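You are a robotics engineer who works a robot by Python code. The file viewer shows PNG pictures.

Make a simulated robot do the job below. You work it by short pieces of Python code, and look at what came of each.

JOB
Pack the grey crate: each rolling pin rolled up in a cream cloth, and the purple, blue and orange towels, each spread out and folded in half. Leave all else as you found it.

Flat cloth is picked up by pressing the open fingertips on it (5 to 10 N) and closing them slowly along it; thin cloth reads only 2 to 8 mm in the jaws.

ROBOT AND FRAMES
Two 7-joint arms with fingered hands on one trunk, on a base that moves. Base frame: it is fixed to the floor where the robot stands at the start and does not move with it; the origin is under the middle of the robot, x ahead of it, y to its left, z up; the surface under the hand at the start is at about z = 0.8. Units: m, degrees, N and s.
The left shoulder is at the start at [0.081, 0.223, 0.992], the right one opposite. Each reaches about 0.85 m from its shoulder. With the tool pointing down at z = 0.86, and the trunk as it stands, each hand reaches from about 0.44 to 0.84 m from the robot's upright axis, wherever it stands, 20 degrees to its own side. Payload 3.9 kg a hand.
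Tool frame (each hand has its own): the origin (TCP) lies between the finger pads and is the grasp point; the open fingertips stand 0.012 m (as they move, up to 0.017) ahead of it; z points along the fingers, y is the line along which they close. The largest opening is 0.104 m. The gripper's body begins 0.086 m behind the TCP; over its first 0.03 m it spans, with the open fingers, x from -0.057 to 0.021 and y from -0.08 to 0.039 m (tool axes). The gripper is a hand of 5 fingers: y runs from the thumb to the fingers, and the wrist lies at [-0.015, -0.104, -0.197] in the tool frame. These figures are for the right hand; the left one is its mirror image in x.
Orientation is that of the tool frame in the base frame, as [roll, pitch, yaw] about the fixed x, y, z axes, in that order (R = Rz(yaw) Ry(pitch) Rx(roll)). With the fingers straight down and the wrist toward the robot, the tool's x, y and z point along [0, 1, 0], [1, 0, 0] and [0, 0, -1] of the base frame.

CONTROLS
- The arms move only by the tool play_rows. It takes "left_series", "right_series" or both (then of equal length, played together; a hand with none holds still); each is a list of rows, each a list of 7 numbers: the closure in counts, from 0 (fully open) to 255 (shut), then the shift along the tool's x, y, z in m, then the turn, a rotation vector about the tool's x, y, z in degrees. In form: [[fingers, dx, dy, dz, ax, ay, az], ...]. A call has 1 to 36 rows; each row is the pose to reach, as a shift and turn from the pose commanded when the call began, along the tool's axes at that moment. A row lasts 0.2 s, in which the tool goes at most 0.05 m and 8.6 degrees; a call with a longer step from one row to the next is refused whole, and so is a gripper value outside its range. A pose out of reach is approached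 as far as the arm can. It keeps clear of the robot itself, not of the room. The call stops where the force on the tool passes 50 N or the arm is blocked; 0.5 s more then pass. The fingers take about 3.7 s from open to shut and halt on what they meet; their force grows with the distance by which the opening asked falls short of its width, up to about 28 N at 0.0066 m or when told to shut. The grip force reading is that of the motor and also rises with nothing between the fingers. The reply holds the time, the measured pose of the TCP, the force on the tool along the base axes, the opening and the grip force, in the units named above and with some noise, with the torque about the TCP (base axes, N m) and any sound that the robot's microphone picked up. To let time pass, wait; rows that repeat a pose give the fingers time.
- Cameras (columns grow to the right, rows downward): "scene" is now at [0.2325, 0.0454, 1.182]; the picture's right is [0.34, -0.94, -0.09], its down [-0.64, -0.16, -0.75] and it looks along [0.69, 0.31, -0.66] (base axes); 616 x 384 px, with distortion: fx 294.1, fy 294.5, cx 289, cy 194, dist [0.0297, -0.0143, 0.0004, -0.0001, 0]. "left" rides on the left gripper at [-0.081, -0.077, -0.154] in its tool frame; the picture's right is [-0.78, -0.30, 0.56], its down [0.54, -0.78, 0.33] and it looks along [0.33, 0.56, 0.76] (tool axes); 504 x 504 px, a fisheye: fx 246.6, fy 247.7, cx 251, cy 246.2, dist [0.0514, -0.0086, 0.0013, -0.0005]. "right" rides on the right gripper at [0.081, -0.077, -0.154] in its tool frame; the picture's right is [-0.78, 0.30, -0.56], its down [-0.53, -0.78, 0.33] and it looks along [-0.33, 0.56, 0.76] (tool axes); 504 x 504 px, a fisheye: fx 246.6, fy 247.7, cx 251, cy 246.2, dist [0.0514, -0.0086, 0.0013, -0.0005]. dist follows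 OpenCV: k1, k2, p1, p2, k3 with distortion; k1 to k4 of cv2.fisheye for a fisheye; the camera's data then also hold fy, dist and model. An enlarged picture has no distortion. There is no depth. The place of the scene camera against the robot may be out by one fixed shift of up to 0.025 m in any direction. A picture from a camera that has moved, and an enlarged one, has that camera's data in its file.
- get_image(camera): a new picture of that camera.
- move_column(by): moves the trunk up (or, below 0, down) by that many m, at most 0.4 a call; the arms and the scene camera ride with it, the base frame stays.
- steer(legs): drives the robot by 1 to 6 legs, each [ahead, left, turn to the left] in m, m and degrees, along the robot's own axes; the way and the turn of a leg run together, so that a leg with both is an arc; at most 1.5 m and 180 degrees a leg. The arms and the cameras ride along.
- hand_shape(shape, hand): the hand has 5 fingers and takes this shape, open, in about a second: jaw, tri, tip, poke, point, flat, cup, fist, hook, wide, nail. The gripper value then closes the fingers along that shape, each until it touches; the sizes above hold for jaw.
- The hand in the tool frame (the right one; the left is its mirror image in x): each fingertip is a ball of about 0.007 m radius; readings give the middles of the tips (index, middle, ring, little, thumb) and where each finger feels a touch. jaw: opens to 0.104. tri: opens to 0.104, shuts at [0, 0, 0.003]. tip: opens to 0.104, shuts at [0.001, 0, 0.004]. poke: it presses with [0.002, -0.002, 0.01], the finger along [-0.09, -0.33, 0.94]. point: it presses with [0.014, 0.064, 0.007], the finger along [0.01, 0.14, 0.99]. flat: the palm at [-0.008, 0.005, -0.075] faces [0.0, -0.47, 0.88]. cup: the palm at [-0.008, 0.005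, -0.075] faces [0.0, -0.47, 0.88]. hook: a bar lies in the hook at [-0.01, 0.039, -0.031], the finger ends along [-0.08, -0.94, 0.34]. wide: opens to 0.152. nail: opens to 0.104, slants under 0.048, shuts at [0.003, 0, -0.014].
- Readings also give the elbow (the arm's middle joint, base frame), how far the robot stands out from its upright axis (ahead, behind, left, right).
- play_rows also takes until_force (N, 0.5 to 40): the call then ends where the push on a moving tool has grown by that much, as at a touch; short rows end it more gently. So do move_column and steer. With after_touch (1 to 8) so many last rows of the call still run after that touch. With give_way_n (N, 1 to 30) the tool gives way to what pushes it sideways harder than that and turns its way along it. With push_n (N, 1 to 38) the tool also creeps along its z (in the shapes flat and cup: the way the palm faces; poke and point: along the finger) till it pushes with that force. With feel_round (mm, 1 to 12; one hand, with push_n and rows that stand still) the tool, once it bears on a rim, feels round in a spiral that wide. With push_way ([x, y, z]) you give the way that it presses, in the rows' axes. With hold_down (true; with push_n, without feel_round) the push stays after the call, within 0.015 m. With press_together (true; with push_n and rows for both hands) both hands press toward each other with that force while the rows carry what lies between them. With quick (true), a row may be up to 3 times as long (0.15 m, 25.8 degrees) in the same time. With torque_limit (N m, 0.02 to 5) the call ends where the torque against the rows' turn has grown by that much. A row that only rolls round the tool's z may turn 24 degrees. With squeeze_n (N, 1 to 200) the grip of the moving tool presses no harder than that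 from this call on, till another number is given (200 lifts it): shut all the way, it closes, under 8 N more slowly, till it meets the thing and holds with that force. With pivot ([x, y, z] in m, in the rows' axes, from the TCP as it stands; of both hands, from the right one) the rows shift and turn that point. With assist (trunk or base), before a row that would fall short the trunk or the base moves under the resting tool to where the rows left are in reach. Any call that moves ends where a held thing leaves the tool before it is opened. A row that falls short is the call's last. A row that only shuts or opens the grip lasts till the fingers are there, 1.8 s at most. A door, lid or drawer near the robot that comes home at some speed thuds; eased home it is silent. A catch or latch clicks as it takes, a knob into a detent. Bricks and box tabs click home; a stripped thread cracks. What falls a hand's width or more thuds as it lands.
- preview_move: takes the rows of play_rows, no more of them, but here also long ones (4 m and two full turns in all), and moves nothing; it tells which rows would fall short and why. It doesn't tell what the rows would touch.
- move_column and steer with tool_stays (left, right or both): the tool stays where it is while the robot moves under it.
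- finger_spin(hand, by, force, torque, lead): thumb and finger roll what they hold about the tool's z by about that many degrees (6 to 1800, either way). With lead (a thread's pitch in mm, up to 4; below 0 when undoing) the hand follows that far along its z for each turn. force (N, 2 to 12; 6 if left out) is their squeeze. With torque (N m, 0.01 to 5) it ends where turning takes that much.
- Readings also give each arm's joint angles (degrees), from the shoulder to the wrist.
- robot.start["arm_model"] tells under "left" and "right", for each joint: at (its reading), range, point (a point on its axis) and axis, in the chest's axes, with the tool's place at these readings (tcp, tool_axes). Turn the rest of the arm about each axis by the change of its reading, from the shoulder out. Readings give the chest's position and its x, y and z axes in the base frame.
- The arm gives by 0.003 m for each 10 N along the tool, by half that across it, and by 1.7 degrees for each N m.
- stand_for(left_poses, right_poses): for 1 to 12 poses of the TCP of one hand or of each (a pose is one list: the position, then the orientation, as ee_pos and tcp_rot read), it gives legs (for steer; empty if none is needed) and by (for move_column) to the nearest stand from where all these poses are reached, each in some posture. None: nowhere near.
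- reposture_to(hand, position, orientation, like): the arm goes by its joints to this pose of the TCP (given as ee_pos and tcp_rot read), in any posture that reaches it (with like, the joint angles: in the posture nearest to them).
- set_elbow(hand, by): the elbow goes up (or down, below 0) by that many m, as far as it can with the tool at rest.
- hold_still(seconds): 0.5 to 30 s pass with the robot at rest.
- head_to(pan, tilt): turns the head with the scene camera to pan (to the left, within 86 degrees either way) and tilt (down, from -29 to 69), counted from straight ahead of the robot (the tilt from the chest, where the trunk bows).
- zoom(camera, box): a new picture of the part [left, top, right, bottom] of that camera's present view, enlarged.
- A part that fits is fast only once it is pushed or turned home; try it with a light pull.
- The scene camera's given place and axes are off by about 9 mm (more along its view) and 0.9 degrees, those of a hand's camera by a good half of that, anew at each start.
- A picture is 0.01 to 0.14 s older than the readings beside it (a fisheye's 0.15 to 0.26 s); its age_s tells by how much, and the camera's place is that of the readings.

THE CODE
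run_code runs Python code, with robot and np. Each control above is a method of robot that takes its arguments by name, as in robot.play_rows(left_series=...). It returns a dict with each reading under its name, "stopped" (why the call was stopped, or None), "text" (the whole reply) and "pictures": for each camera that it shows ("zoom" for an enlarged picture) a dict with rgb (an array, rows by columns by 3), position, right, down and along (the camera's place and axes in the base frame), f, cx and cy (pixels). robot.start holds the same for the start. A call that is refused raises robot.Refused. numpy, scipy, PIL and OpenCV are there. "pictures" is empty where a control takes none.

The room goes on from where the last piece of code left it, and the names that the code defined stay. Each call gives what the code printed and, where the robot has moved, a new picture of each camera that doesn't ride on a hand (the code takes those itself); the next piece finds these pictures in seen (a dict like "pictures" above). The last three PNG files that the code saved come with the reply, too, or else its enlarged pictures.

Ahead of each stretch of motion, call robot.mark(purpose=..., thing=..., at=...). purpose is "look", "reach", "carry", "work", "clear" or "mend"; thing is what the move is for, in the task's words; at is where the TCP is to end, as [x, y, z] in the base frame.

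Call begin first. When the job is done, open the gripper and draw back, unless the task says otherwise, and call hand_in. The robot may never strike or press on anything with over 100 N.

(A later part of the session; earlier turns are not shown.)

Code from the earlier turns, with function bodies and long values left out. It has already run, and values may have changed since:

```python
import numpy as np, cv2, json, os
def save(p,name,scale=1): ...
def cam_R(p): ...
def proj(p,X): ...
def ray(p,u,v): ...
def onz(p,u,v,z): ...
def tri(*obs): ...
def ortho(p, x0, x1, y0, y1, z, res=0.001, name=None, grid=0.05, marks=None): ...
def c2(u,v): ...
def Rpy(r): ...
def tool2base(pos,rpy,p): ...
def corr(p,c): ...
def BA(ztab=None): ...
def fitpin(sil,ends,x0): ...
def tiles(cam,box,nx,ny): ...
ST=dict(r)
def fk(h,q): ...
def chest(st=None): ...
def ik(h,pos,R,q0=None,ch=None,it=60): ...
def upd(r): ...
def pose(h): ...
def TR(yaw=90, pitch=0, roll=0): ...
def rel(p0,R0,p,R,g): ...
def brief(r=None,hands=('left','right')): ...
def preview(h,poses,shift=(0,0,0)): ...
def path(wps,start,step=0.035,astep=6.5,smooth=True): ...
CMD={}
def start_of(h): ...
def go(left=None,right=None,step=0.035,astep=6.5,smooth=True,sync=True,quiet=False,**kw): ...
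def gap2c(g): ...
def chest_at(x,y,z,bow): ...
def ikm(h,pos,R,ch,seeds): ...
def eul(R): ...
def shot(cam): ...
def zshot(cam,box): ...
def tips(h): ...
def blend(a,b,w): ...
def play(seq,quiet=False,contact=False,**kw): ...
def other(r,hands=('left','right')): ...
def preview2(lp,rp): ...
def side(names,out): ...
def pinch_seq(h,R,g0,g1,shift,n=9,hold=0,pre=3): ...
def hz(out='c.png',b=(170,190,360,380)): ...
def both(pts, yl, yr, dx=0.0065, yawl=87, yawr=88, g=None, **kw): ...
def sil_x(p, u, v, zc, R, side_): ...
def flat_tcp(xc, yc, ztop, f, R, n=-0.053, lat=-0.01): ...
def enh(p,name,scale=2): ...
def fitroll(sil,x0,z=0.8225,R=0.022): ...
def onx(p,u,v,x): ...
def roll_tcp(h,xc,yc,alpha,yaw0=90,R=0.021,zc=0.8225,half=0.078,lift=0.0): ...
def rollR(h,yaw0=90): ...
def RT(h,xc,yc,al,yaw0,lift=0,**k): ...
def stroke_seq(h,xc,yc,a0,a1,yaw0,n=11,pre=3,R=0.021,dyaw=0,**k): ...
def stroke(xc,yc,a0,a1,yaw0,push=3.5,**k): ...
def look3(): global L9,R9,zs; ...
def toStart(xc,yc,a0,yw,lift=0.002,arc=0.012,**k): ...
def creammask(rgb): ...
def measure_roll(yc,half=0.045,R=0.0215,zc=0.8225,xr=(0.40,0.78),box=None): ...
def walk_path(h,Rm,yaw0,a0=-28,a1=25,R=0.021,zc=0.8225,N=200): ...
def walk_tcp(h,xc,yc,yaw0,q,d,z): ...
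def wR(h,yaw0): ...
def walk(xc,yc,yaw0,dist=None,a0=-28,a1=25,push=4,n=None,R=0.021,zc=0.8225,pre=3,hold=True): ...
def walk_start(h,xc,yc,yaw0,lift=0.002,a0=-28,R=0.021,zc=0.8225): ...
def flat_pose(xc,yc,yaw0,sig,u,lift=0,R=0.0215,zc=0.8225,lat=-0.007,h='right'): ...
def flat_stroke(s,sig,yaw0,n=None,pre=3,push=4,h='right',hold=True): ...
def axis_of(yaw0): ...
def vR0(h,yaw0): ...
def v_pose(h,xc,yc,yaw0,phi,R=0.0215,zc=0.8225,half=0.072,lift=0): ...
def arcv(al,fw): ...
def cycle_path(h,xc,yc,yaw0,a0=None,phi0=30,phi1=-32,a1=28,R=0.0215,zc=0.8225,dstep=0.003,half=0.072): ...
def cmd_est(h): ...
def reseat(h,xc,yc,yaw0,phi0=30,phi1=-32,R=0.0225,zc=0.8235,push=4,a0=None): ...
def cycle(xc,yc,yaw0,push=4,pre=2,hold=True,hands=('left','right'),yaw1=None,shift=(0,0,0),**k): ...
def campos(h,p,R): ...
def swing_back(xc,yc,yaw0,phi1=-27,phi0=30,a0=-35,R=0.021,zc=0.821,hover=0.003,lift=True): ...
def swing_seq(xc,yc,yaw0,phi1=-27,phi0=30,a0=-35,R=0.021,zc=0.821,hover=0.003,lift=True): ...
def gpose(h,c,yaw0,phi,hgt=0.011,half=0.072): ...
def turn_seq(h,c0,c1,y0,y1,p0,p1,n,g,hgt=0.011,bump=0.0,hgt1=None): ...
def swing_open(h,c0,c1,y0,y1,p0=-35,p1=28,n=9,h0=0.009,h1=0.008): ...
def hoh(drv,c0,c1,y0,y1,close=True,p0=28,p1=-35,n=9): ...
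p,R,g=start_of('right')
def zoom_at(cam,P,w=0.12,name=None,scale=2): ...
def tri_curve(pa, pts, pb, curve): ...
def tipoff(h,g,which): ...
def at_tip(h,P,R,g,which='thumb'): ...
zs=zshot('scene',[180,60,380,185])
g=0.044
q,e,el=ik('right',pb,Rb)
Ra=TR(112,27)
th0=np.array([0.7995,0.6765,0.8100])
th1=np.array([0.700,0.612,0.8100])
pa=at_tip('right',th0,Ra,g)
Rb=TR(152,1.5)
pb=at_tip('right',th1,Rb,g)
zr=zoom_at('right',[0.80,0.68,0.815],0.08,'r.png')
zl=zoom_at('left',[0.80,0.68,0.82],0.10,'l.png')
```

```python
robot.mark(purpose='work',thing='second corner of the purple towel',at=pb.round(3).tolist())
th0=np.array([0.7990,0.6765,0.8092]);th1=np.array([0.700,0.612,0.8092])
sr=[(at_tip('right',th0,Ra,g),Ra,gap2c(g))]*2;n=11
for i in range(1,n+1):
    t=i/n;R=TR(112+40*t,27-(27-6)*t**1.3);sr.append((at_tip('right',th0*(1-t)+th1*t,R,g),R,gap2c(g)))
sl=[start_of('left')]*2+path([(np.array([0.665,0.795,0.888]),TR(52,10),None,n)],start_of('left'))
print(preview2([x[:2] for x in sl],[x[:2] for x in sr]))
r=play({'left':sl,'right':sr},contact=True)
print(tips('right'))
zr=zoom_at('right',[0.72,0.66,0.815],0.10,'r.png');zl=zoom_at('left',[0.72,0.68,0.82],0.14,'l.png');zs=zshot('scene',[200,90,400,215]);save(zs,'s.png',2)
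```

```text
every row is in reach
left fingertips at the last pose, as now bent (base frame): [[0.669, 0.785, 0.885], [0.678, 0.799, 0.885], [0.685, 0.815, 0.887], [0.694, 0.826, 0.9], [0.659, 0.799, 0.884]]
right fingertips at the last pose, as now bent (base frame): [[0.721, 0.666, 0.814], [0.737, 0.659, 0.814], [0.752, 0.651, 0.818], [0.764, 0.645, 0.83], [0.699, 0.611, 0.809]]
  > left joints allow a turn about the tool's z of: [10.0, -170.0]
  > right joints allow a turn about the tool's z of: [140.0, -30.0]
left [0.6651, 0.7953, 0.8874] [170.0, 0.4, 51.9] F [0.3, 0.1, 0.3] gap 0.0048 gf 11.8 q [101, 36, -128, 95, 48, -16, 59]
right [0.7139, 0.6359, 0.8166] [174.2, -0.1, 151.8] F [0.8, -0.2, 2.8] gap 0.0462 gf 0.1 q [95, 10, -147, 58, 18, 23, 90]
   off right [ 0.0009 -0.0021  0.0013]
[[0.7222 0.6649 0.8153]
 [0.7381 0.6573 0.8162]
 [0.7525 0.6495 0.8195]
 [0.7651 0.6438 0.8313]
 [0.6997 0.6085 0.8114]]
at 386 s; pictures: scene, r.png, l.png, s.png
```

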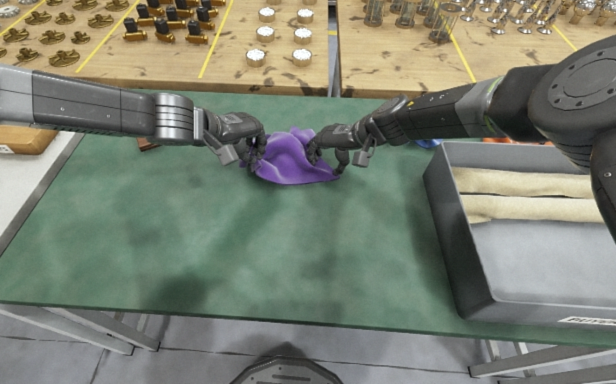

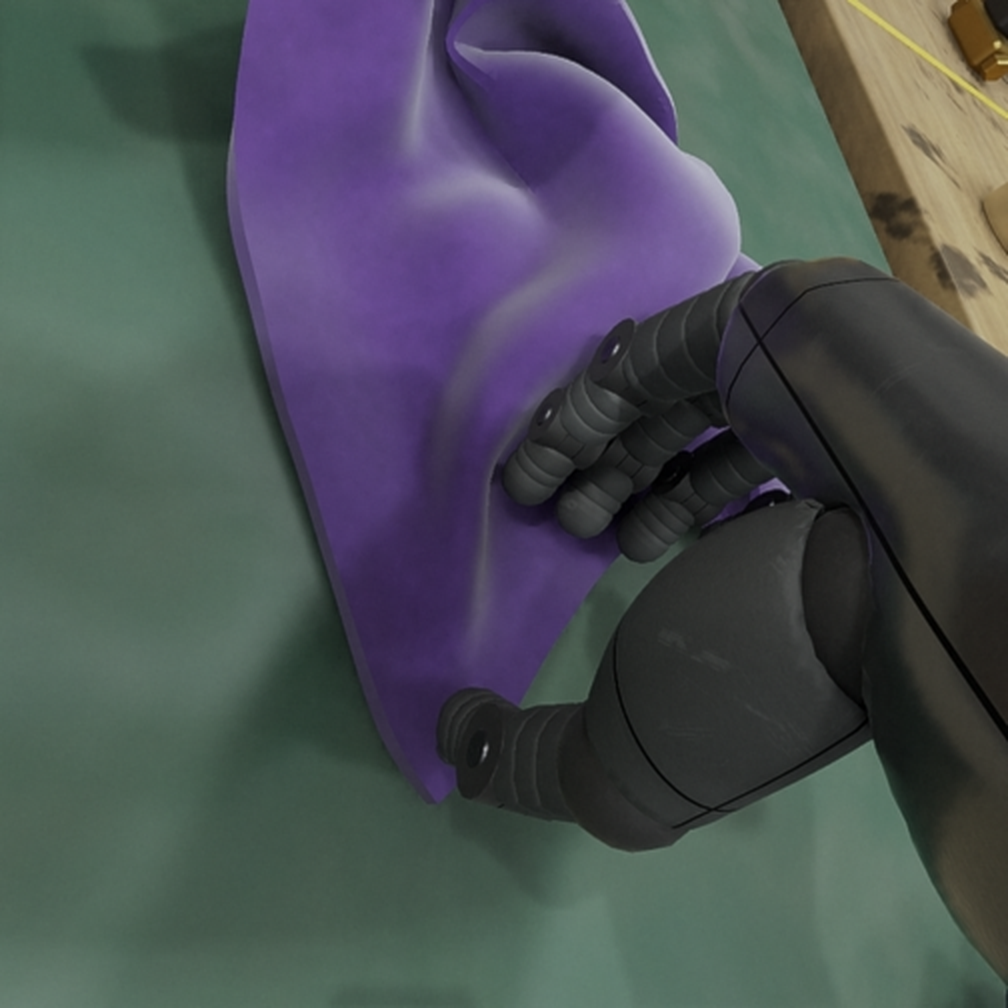

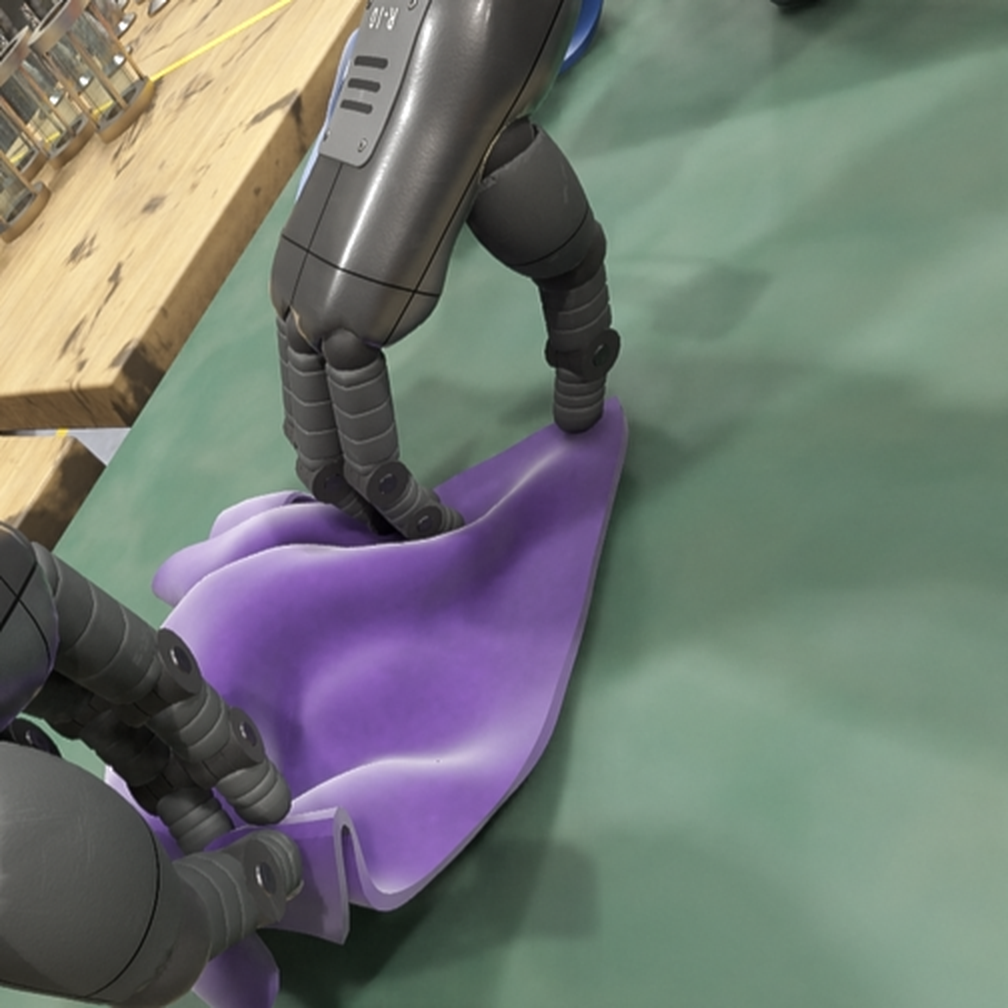

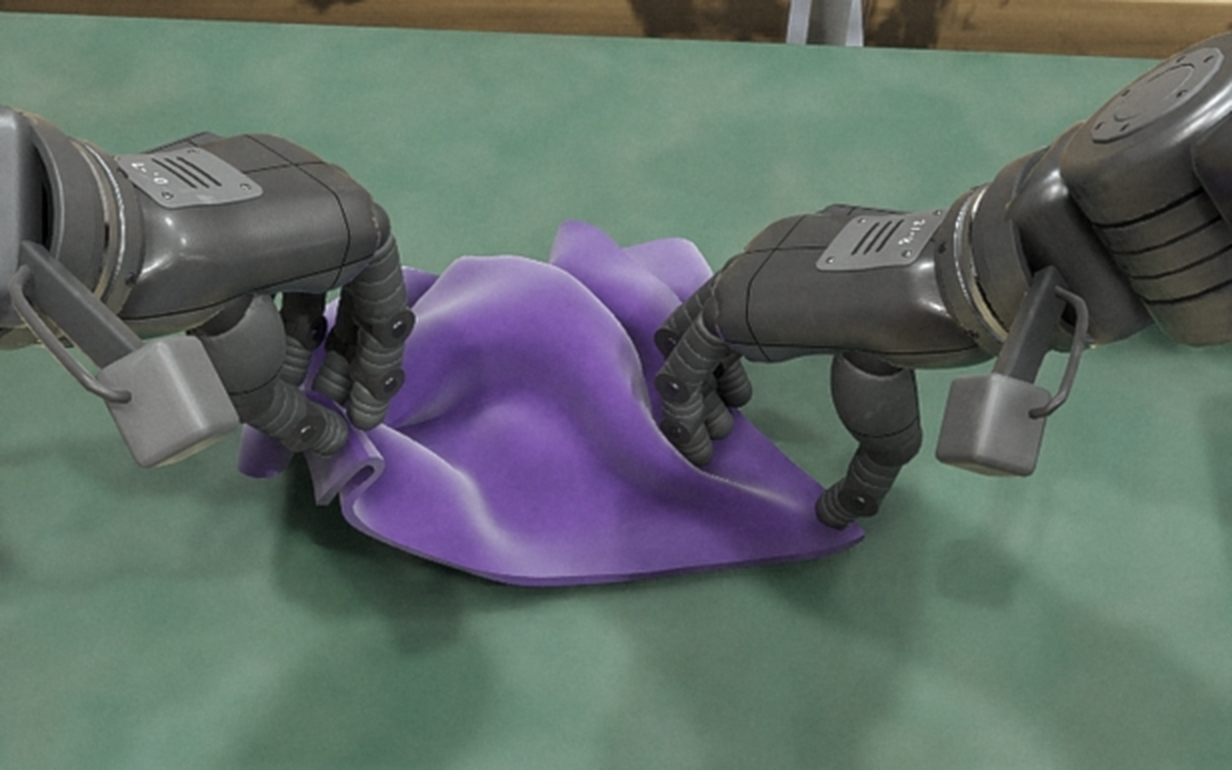

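```python
pm,Rm=pose('right');th=pm+Rm@tipoff('right',g,'thumb');th[2]=0.8098
Rc=TR(153,0.8);pc=at_tip('right',th,Rc,g)
r=play({'right':[(at_tip('right',th,TR(152.5,3.5),g),TR(152.5,3.5),gap2c(g))]+[(pc,Rc,gap2c(g))]*3},push_n=8,hold_down=True)
print(tips('right'))
s_=pinch_seq('right',start_of('right')[1],g,0.0,0.018,n=12,hold=1,pre=1)
s_=[(p+[0,0,-0.001*min(1,i/10)],R,g_) for i,(p,R,g_) in enumerate(s_)]
if ST['right_ft_force'][2]>4.5:
    r=play({'right':s_},push_n=8,squeeze_n=12)
    print(tips('right'))
zr=zoom_at('right',[0.72,0.65,0.815],0.08,'r.png');zl=zoom_at('left',[0.72,0.66,0.82],0.10,'l.png');zs=zshot('scene',[200,90,400,215]);save(zs,'s.png',2)
```

```text
> left_mean force: [0.33, 0.05, 0.09]
  > right_mean force: [0.48, 0.28, 6.68]
  > right_still pressing with: 8
  > right joints allow a turn about the tool's z of: [10.0, -20.0]
right [0.7149, 0.6356, 0.8142] [179.2, 0.1, 152.8] F [-0.1, 0.5, 6.7] gap 0.0445 gf 0.0 q [94, 7, -148, 54, 8, 26, 102]
[[0.7226 0.6645 0.8103]
 [0.7386 0.6571 0.8107]
 [0.7533 0.65   0.8146]
 [0.7664 0.6455 0.8262]
 [0.7003 0.6093 0.8104]]
  > right joints allow a turn about the tool's z of: [10.0, -20.0]
right [0.7235, 0.6507, 0.8123] [179.0, 0.2, 152.8] F [-0.6, -1.7, 8.7] gap 0.0129 gf 12.0 q [92, 4, -148, 48, 7, 28, 104]
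[[0.723  0.663  0.8094]
 [0.7378 0.6563 0.8105]
 [0.7521 0.6452 0.813 ]
 [0.7643 0.6397 0.8245]
 [0.7203 0.6451 0.8122]]
at 391 s; pictures: scene, r.png, l.png, s.png
```

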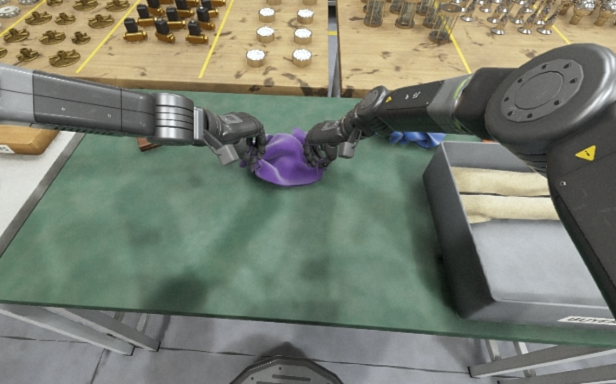

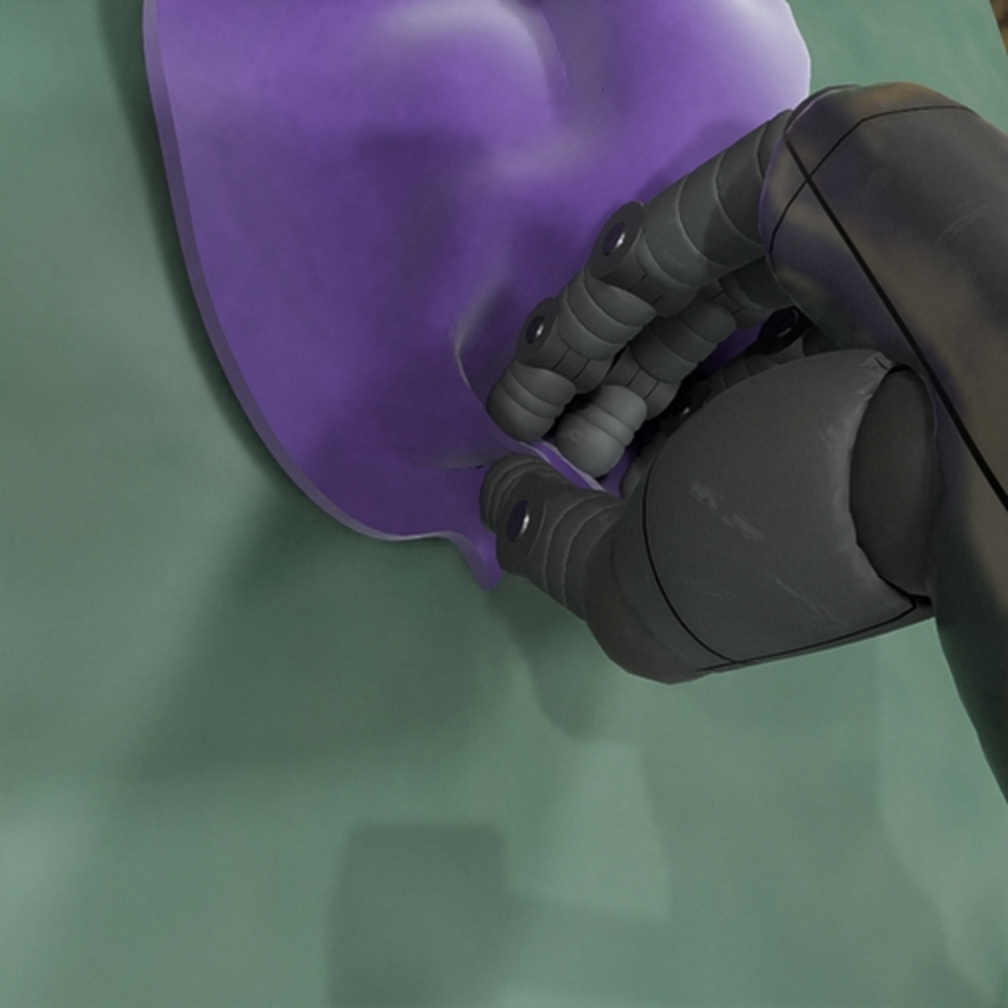

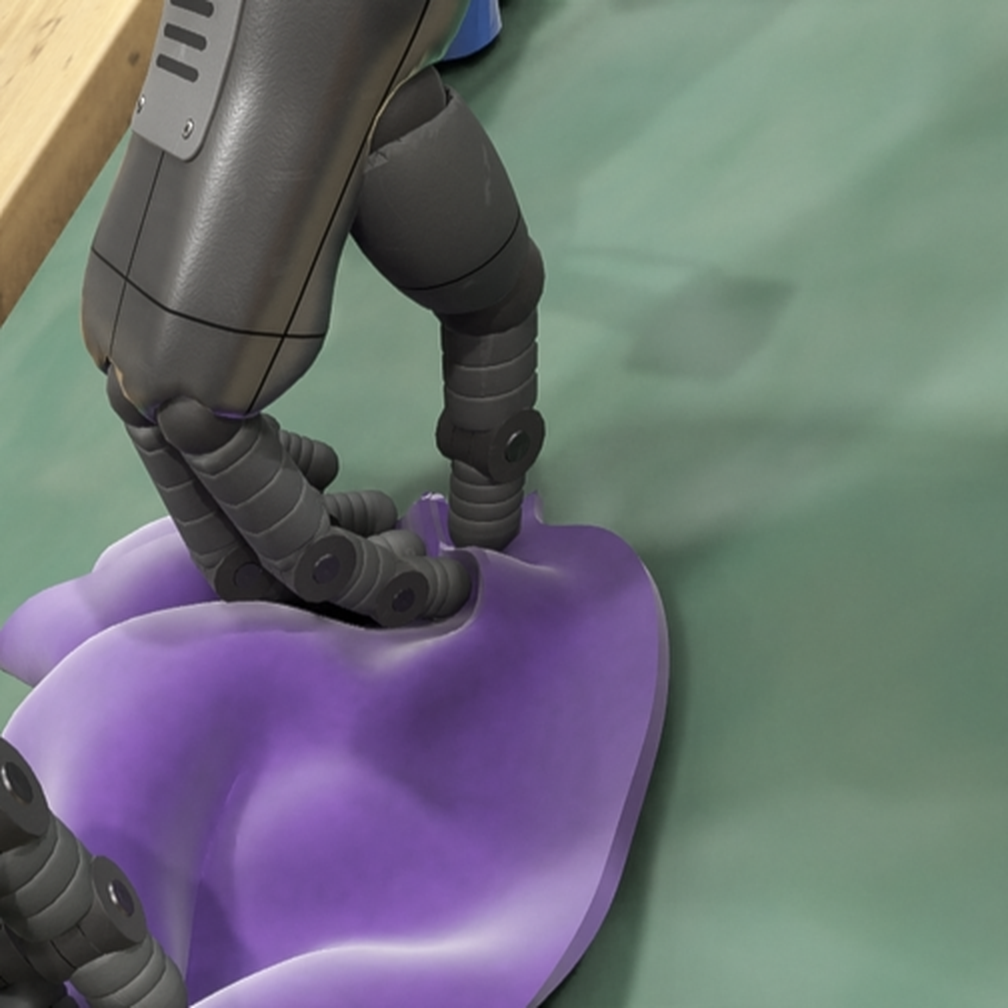

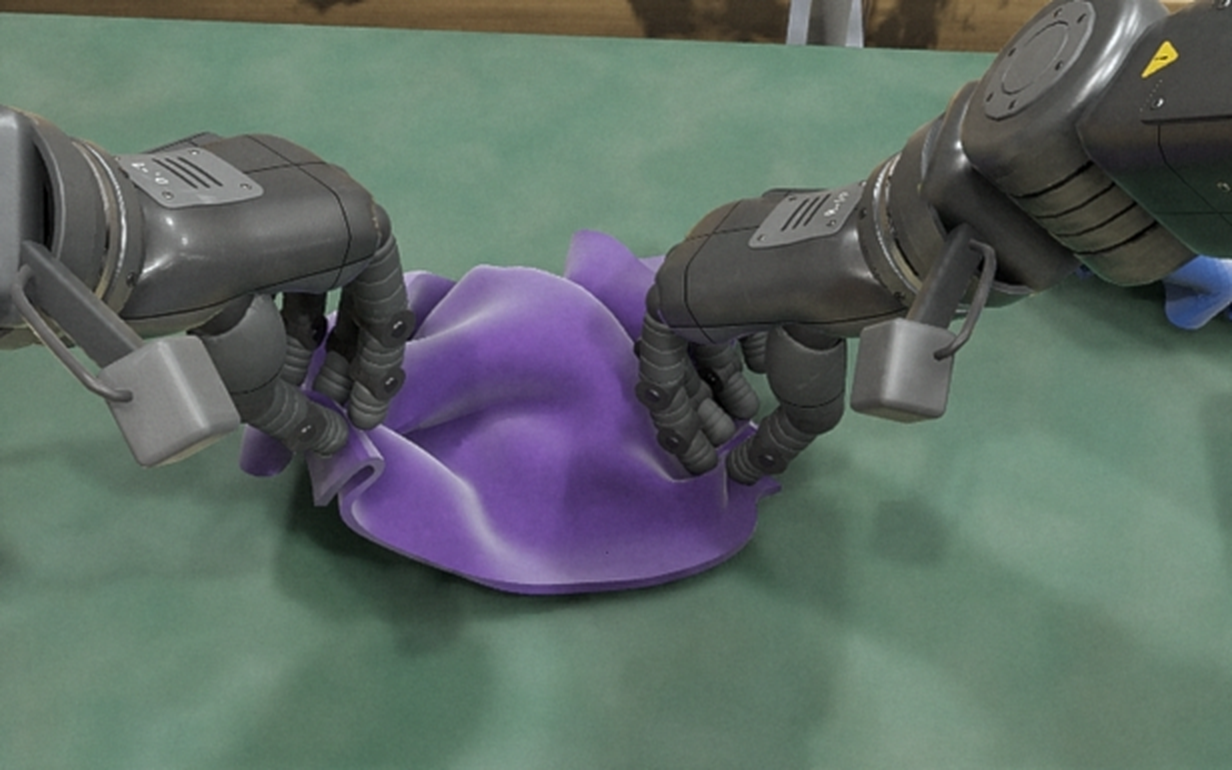

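```python
def LR(x,yc,sep,z,yaw,pitch,roll=0):
    # mirrored pair; yaw = inward turn from 90; roll>0: wrists lean outward along tool x
    return (np.array([x,yc+sep/2,z]),TR(90-yaw,pitch,-roll)),(np.array([x,yc-sep/2,z]),TR(90+yaw,pitch,roll))
wp=[LR(0.68,0.715,0.17,0.90,48,10),LR(0.64,0.70,0.185,1.0,45,22),LR(0.58,0.69,0.19,1.10,42,32)]
print(preview2([w[0] for w in wp],[w[1] for w in wp]))
for h,i in (('left',0),('right',1)):
    q=None
    for w in wp:
        q,e,el=ik(h,*w[i],q0=q);print(h,q.round(),round(e,4),el.round(3))
print(ST['left_elbow'],ST['right_elbow'])
```

```text
every row is in reach
left fingertips at the last pose, as now bent (base frame): [[0.583, 0.775, 1.101], [0.593, 0.789, 1.101], [0.601, 0.805, 1.1], [0.607, 0.818, 1.113], [0.574, 0.787, 1.094]]
right fingertips at the last pose, as now bent (base frame): [[0.582, 0.608, 1.098], [0.594, 0.595, 1.099], [0.603, 0.581, 1.1], [0.608, 0.567, 1.11], [0.574, 0.594, 1.09]]
left [ 110.   27. -145.   87.   21.    5.   90.] 0.0008 [0.416 1.048 1.275]
left [ 109.   49. -123.  108.   54.  -13.   46.] 0.0 [0.351 1.142 1.255]
left [ 89.  62. -84. 127.  51. -33.  44.] 0.0 [0.298 1.189 1.191]
right [ 109.   20. -143.   87.   23.    0.   93.] 0.0 [0.434 0.361 1.276]
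right [  99.   48. -109.  108.   53.  -21.   43.] 0.0 [0.366 0.233 1.219]
right [ 86.  61. -81. 127.  49. -36.  46.] 0.0 [0.31  0.186 1.183]
[0.402, 1.088, 1.229] [0.459, 0.45, 1.185]
at 391 s; pictures: scene
```

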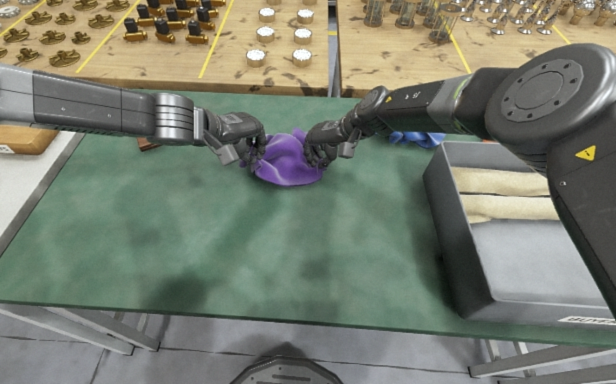

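```python
robot.mark(purpose='work',thing='purple towel, spreading it',at=[0.58,0.785,1.10])
cmd_est('right');CMD.pop('left',None)
WL=[(np.array([0.67,0.798,0.892]),TR(50,10),None,2),(*wp[0][0],None,3),(*wp[1][0],None,4),(*wp[2][0],None,4)]
WR=[(np.array([0.718,0.648,0.835]),TR(151,3),None,2),(*wp[0][1],None,3),(*wp[1][1],None,4),(*wp[2][1],None,4)]
r=go(left=WL,right=WR,sync=False)
s=shot('scene');save(s,'full.png',2);L9=shot('left');R9=shot('right');save(L9,'l.png',2);save(R9,'r.png',2)
```

```text
> left joints allow a turn about the tool's z of: [360.0, -130.0]
  > right joints allow a turn about the tool's z of: [120.0, -360.0]
left [0.579, 0.7841, 1.0997] [148.1, -0.2, 47.9] F [0.5, 0.2, 0.2] gap 0.0048 gf 12.1 q [126, 57, -127, 128, 27, -20, 80]
right [0.5798, 0.5962, 1.0995] [148.4, -0.3, 132.3] F [0.5, 0.3, 0.0] gap 0.0056 gf 11.9 q [136, 50, -140, 127, 6, -18, 108]
at 395 s; pictures: scene, full.png, l.png, r.png
```

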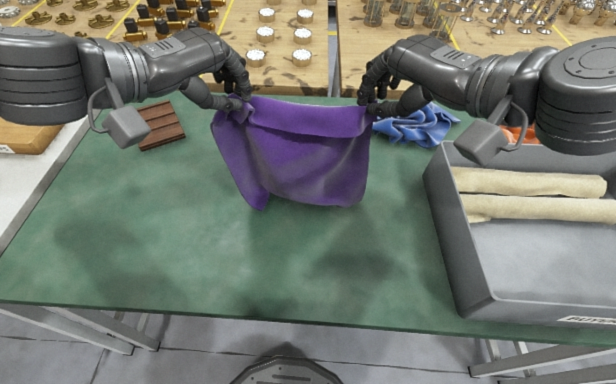

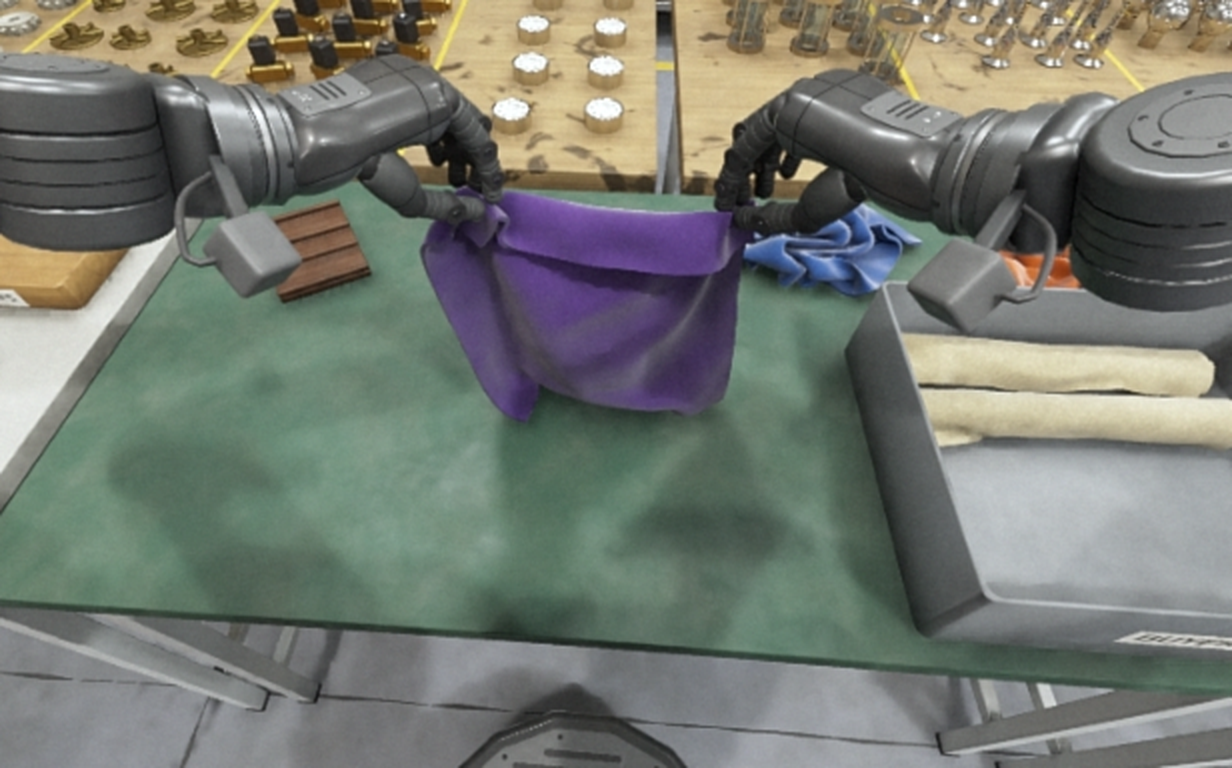

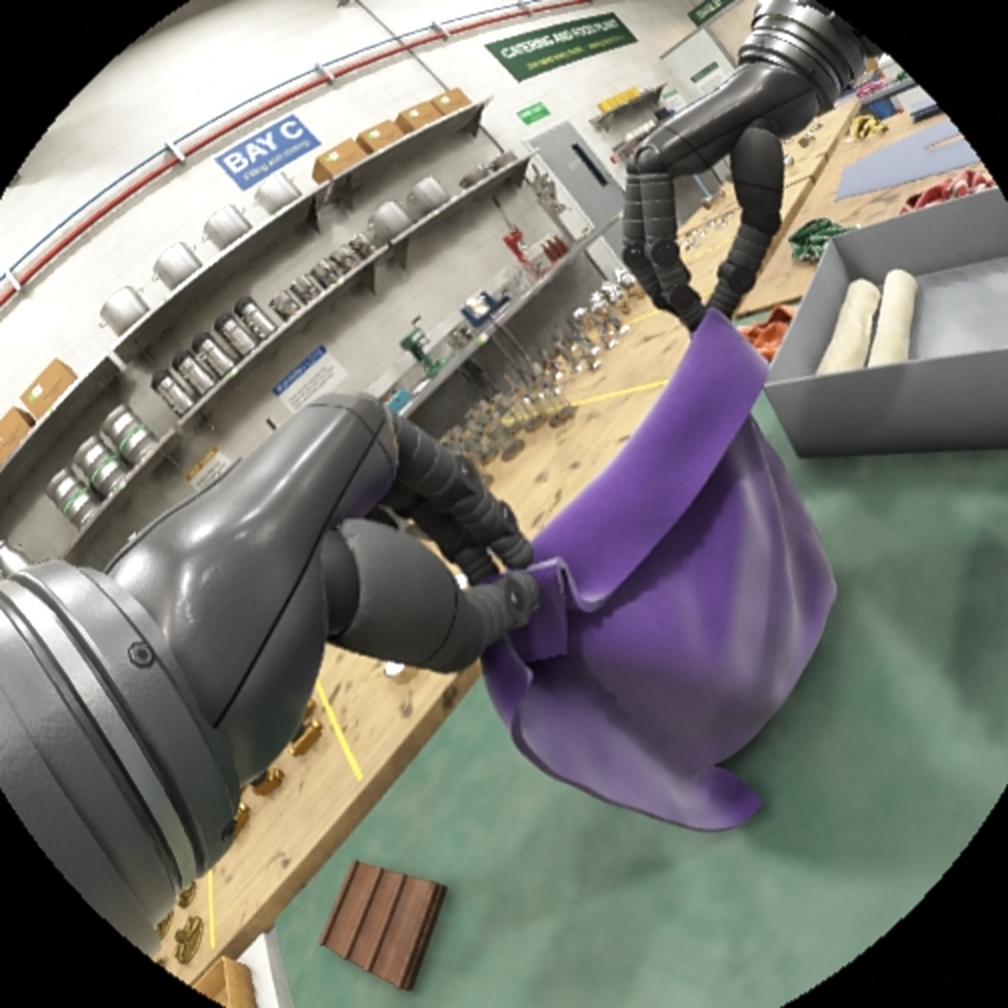

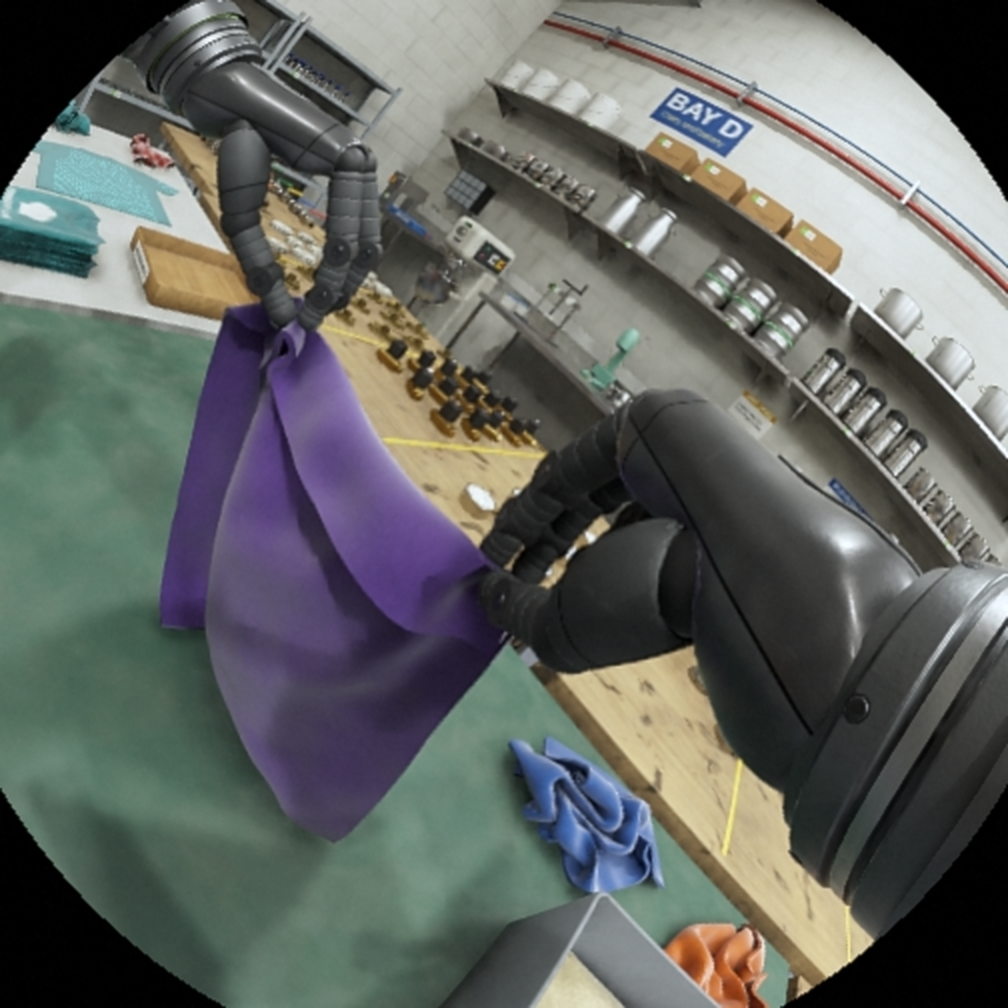

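```python
zs=zshot('scene',[190,85,400,216]);save(zs,'s.png',2)
zl=zshot('left',[220,140,440,430]);save(zl,'l.png',2)
zr=zshot('right',[60,135,290,430]);save(zr,'r.png',2)
print('bl',tri((s,*c2(522,420)),(L9,*c2(750,822)),(R9,*c2(163,626))))
print('br',tri((s,*c2(722,400)),(L9,*c2(835,592)),(R9,*c2(332,841))))
print('hem mid',onx(s,*c2(620,267),0.565))
print(ST['left_elbow'],ST['right_elbow'])
```

```text
bl (array([0.5934, 0.7831, 0.7828]), [0.0048, 0.0033, 0.0022])
br (array([0.6336, 0.5503, 0.7808]), [0.0105, 0.0135, 0.0037])
hem mid [0.565  0.6779 1.0555]
[0.294, 1.174, 1.296] [0.301, 0.221, 1.341]
at 395 s; pictures: s.png, l.png, r.png
```

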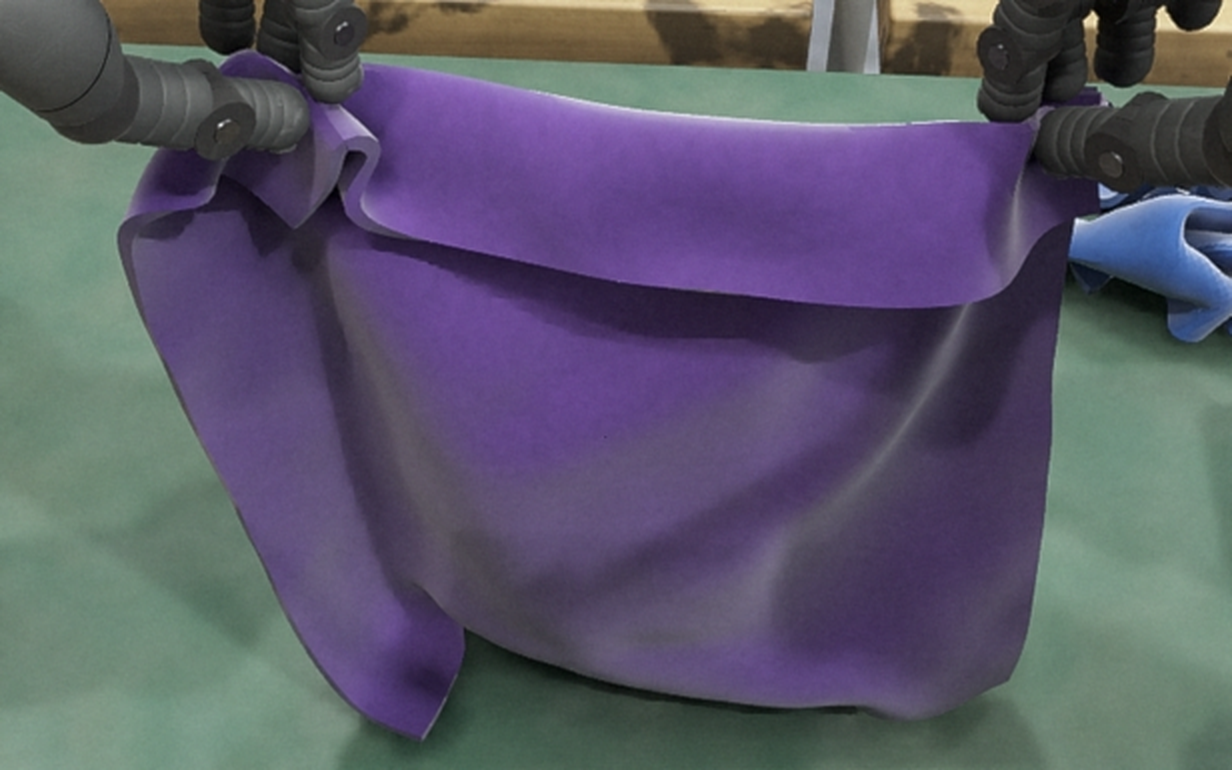

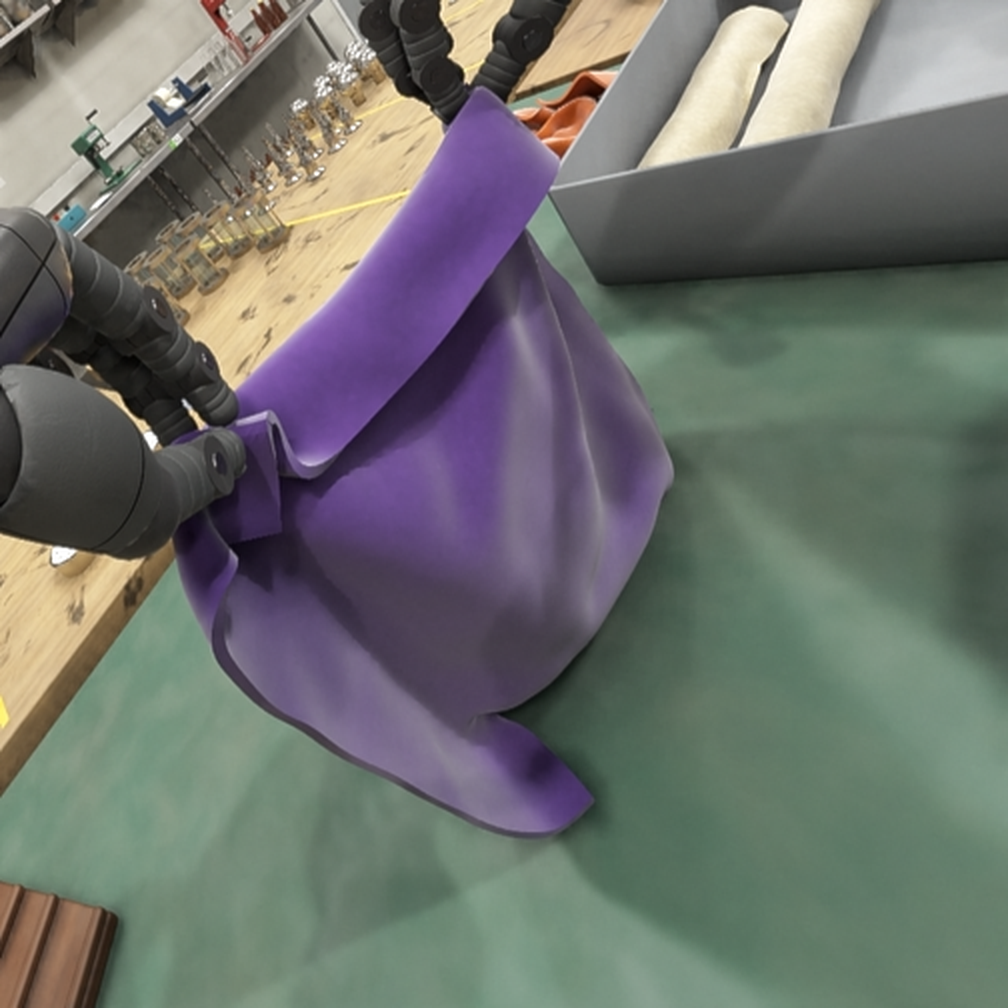

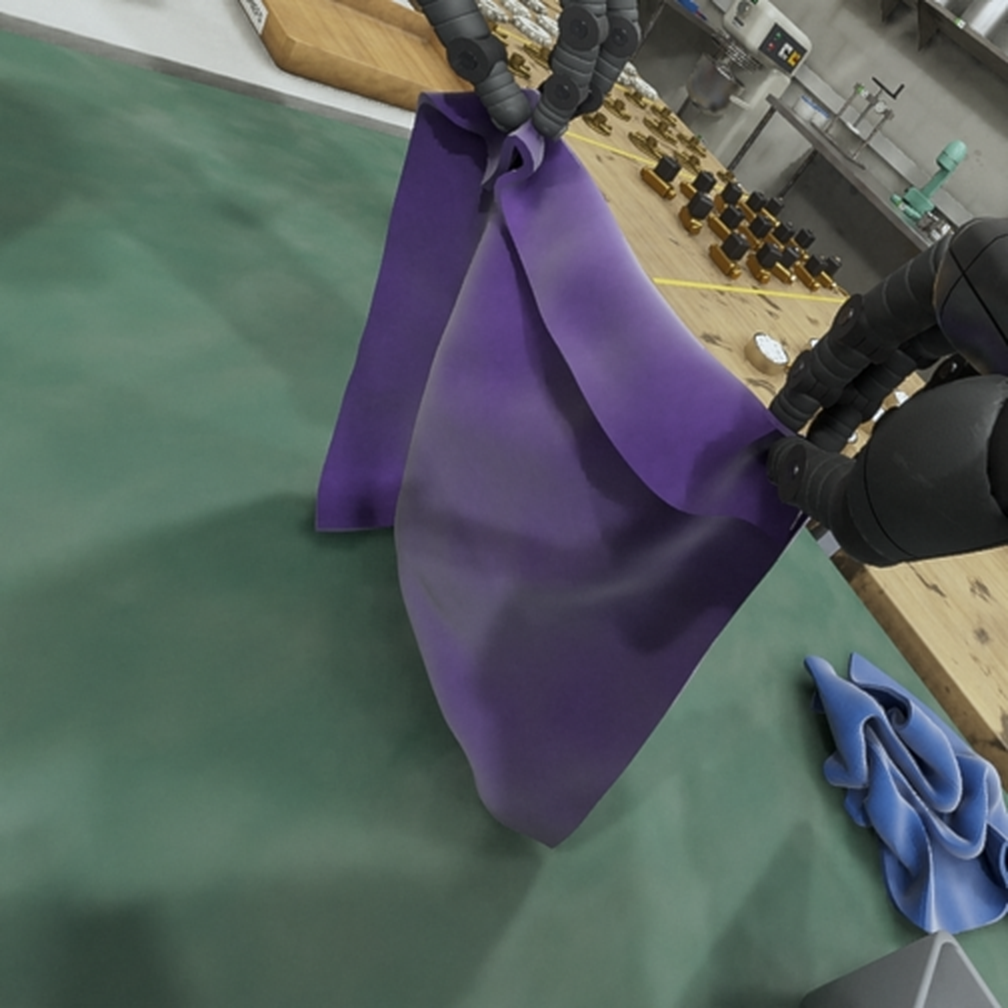

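```python
import inspect
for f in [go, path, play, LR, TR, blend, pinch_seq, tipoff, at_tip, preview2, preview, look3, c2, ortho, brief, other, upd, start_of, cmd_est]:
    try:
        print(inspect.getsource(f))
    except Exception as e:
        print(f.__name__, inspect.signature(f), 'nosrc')
p=shot('scene'); save(p,'s0',2)
print(ST.keys())
```

```text
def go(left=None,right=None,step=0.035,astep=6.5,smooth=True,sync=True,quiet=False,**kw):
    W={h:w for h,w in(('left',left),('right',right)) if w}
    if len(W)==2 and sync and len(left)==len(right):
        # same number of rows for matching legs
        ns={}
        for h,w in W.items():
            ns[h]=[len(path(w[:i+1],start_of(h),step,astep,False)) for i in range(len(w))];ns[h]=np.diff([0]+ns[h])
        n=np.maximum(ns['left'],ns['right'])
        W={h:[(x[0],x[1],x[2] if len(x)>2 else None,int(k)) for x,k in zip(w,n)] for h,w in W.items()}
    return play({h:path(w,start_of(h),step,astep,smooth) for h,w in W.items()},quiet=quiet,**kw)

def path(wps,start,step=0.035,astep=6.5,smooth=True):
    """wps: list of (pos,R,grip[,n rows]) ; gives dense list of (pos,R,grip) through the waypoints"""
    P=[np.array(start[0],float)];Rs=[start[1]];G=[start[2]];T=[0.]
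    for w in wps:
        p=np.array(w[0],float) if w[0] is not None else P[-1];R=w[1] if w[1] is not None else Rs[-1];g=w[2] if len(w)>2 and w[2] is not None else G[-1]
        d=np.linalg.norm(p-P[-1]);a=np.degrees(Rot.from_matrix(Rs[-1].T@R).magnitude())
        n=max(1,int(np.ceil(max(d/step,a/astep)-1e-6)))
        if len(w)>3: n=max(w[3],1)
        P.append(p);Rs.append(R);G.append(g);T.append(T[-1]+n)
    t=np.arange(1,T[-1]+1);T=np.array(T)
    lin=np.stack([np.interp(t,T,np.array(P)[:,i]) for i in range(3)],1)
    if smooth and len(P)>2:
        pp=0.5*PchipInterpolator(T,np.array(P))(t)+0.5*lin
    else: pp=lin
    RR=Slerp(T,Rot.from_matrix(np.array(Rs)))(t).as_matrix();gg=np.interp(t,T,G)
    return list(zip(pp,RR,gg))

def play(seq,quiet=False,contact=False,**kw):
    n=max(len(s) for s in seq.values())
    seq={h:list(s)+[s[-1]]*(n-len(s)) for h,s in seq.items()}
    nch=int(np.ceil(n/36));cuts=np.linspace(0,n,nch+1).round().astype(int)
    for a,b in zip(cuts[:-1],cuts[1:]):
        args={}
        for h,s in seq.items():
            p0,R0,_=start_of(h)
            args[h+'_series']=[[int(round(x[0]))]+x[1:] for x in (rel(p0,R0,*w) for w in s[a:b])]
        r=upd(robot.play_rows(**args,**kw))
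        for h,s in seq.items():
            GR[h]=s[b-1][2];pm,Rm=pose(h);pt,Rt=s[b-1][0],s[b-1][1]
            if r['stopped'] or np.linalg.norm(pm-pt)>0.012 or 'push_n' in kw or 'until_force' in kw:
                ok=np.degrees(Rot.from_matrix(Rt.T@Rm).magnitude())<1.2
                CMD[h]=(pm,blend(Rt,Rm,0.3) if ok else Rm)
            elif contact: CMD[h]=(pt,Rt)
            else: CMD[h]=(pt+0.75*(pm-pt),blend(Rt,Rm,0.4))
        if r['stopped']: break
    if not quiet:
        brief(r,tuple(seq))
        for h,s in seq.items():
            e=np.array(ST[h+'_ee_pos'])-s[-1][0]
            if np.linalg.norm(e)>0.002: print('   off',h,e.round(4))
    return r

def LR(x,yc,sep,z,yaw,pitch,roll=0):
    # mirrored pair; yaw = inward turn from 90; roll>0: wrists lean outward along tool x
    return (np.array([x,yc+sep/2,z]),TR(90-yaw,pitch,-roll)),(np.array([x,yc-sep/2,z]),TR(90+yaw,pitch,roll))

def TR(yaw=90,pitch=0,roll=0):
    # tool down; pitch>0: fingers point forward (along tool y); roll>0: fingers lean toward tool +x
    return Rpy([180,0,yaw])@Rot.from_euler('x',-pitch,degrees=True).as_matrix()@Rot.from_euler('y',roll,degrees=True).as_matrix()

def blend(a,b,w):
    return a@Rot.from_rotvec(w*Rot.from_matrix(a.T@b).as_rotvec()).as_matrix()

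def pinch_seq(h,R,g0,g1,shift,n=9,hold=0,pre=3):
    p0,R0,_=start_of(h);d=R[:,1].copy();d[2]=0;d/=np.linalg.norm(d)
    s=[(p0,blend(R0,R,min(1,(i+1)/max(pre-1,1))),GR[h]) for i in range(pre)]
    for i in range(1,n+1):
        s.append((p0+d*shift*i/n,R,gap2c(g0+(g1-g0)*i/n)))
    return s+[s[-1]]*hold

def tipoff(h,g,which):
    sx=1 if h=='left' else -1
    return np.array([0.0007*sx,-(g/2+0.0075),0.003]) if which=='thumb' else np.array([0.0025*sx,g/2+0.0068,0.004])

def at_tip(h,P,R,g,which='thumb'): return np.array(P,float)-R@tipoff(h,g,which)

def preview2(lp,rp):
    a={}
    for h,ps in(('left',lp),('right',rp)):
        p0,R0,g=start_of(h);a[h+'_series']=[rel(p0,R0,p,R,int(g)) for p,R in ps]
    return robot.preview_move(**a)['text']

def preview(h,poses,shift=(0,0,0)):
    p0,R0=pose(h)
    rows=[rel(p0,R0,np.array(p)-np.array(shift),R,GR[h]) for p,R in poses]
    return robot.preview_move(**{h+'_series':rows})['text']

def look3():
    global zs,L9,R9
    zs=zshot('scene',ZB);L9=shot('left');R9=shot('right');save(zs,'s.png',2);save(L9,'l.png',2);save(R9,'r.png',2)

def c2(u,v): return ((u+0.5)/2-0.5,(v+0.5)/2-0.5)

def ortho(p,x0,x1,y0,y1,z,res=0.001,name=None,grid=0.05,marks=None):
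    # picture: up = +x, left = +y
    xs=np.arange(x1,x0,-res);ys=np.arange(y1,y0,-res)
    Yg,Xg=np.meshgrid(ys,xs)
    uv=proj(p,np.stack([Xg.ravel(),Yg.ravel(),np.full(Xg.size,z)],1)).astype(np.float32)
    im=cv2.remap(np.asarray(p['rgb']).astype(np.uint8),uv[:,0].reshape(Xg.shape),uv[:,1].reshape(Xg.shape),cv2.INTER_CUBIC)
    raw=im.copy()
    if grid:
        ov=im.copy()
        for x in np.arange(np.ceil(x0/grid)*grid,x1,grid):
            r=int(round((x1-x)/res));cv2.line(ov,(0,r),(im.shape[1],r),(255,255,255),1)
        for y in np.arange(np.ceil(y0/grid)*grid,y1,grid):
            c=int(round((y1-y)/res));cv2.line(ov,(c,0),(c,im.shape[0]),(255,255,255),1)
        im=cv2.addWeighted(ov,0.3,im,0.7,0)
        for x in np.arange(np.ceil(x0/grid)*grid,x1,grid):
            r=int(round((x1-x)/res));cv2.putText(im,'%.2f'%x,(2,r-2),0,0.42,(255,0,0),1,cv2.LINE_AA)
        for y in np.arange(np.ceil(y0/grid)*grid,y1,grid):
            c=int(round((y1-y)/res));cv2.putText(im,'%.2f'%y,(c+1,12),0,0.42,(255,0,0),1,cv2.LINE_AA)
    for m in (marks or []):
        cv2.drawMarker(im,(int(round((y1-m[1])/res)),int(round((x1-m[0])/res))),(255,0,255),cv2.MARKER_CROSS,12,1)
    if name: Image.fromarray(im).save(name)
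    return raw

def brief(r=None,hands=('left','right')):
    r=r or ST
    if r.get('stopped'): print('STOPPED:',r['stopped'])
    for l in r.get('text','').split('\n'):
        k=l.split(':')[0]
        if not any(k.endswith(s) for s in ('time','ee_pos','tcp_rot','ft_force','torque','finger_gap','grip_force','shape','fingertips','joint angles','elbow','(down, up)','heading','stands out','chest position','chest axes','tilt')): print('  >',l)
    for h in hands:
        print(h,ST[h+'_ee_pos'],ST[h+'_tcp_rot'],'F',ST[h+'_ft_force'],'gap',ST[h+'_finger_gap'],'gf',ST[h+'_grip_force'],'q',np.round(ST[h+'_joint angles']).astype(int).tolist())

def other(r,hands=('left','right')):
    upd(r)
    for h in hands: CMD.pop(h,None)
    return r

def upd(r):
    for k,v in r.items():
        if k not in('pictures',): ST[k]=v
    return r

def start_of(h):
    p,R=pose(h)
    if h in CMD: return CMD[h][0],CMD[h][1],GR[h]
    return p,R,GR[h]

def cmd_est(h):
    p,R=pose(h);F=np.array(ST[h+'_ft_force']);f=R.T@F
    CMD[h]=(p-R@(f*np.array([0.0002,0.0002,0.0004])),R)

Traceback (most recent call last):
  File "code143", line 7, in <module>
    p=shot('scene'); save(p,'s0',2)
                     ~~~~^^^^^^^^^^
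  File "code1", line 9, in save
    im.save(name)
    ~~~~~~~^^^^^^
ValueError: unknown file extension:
at 395 s; pictures: none, as the robot has not moved
```

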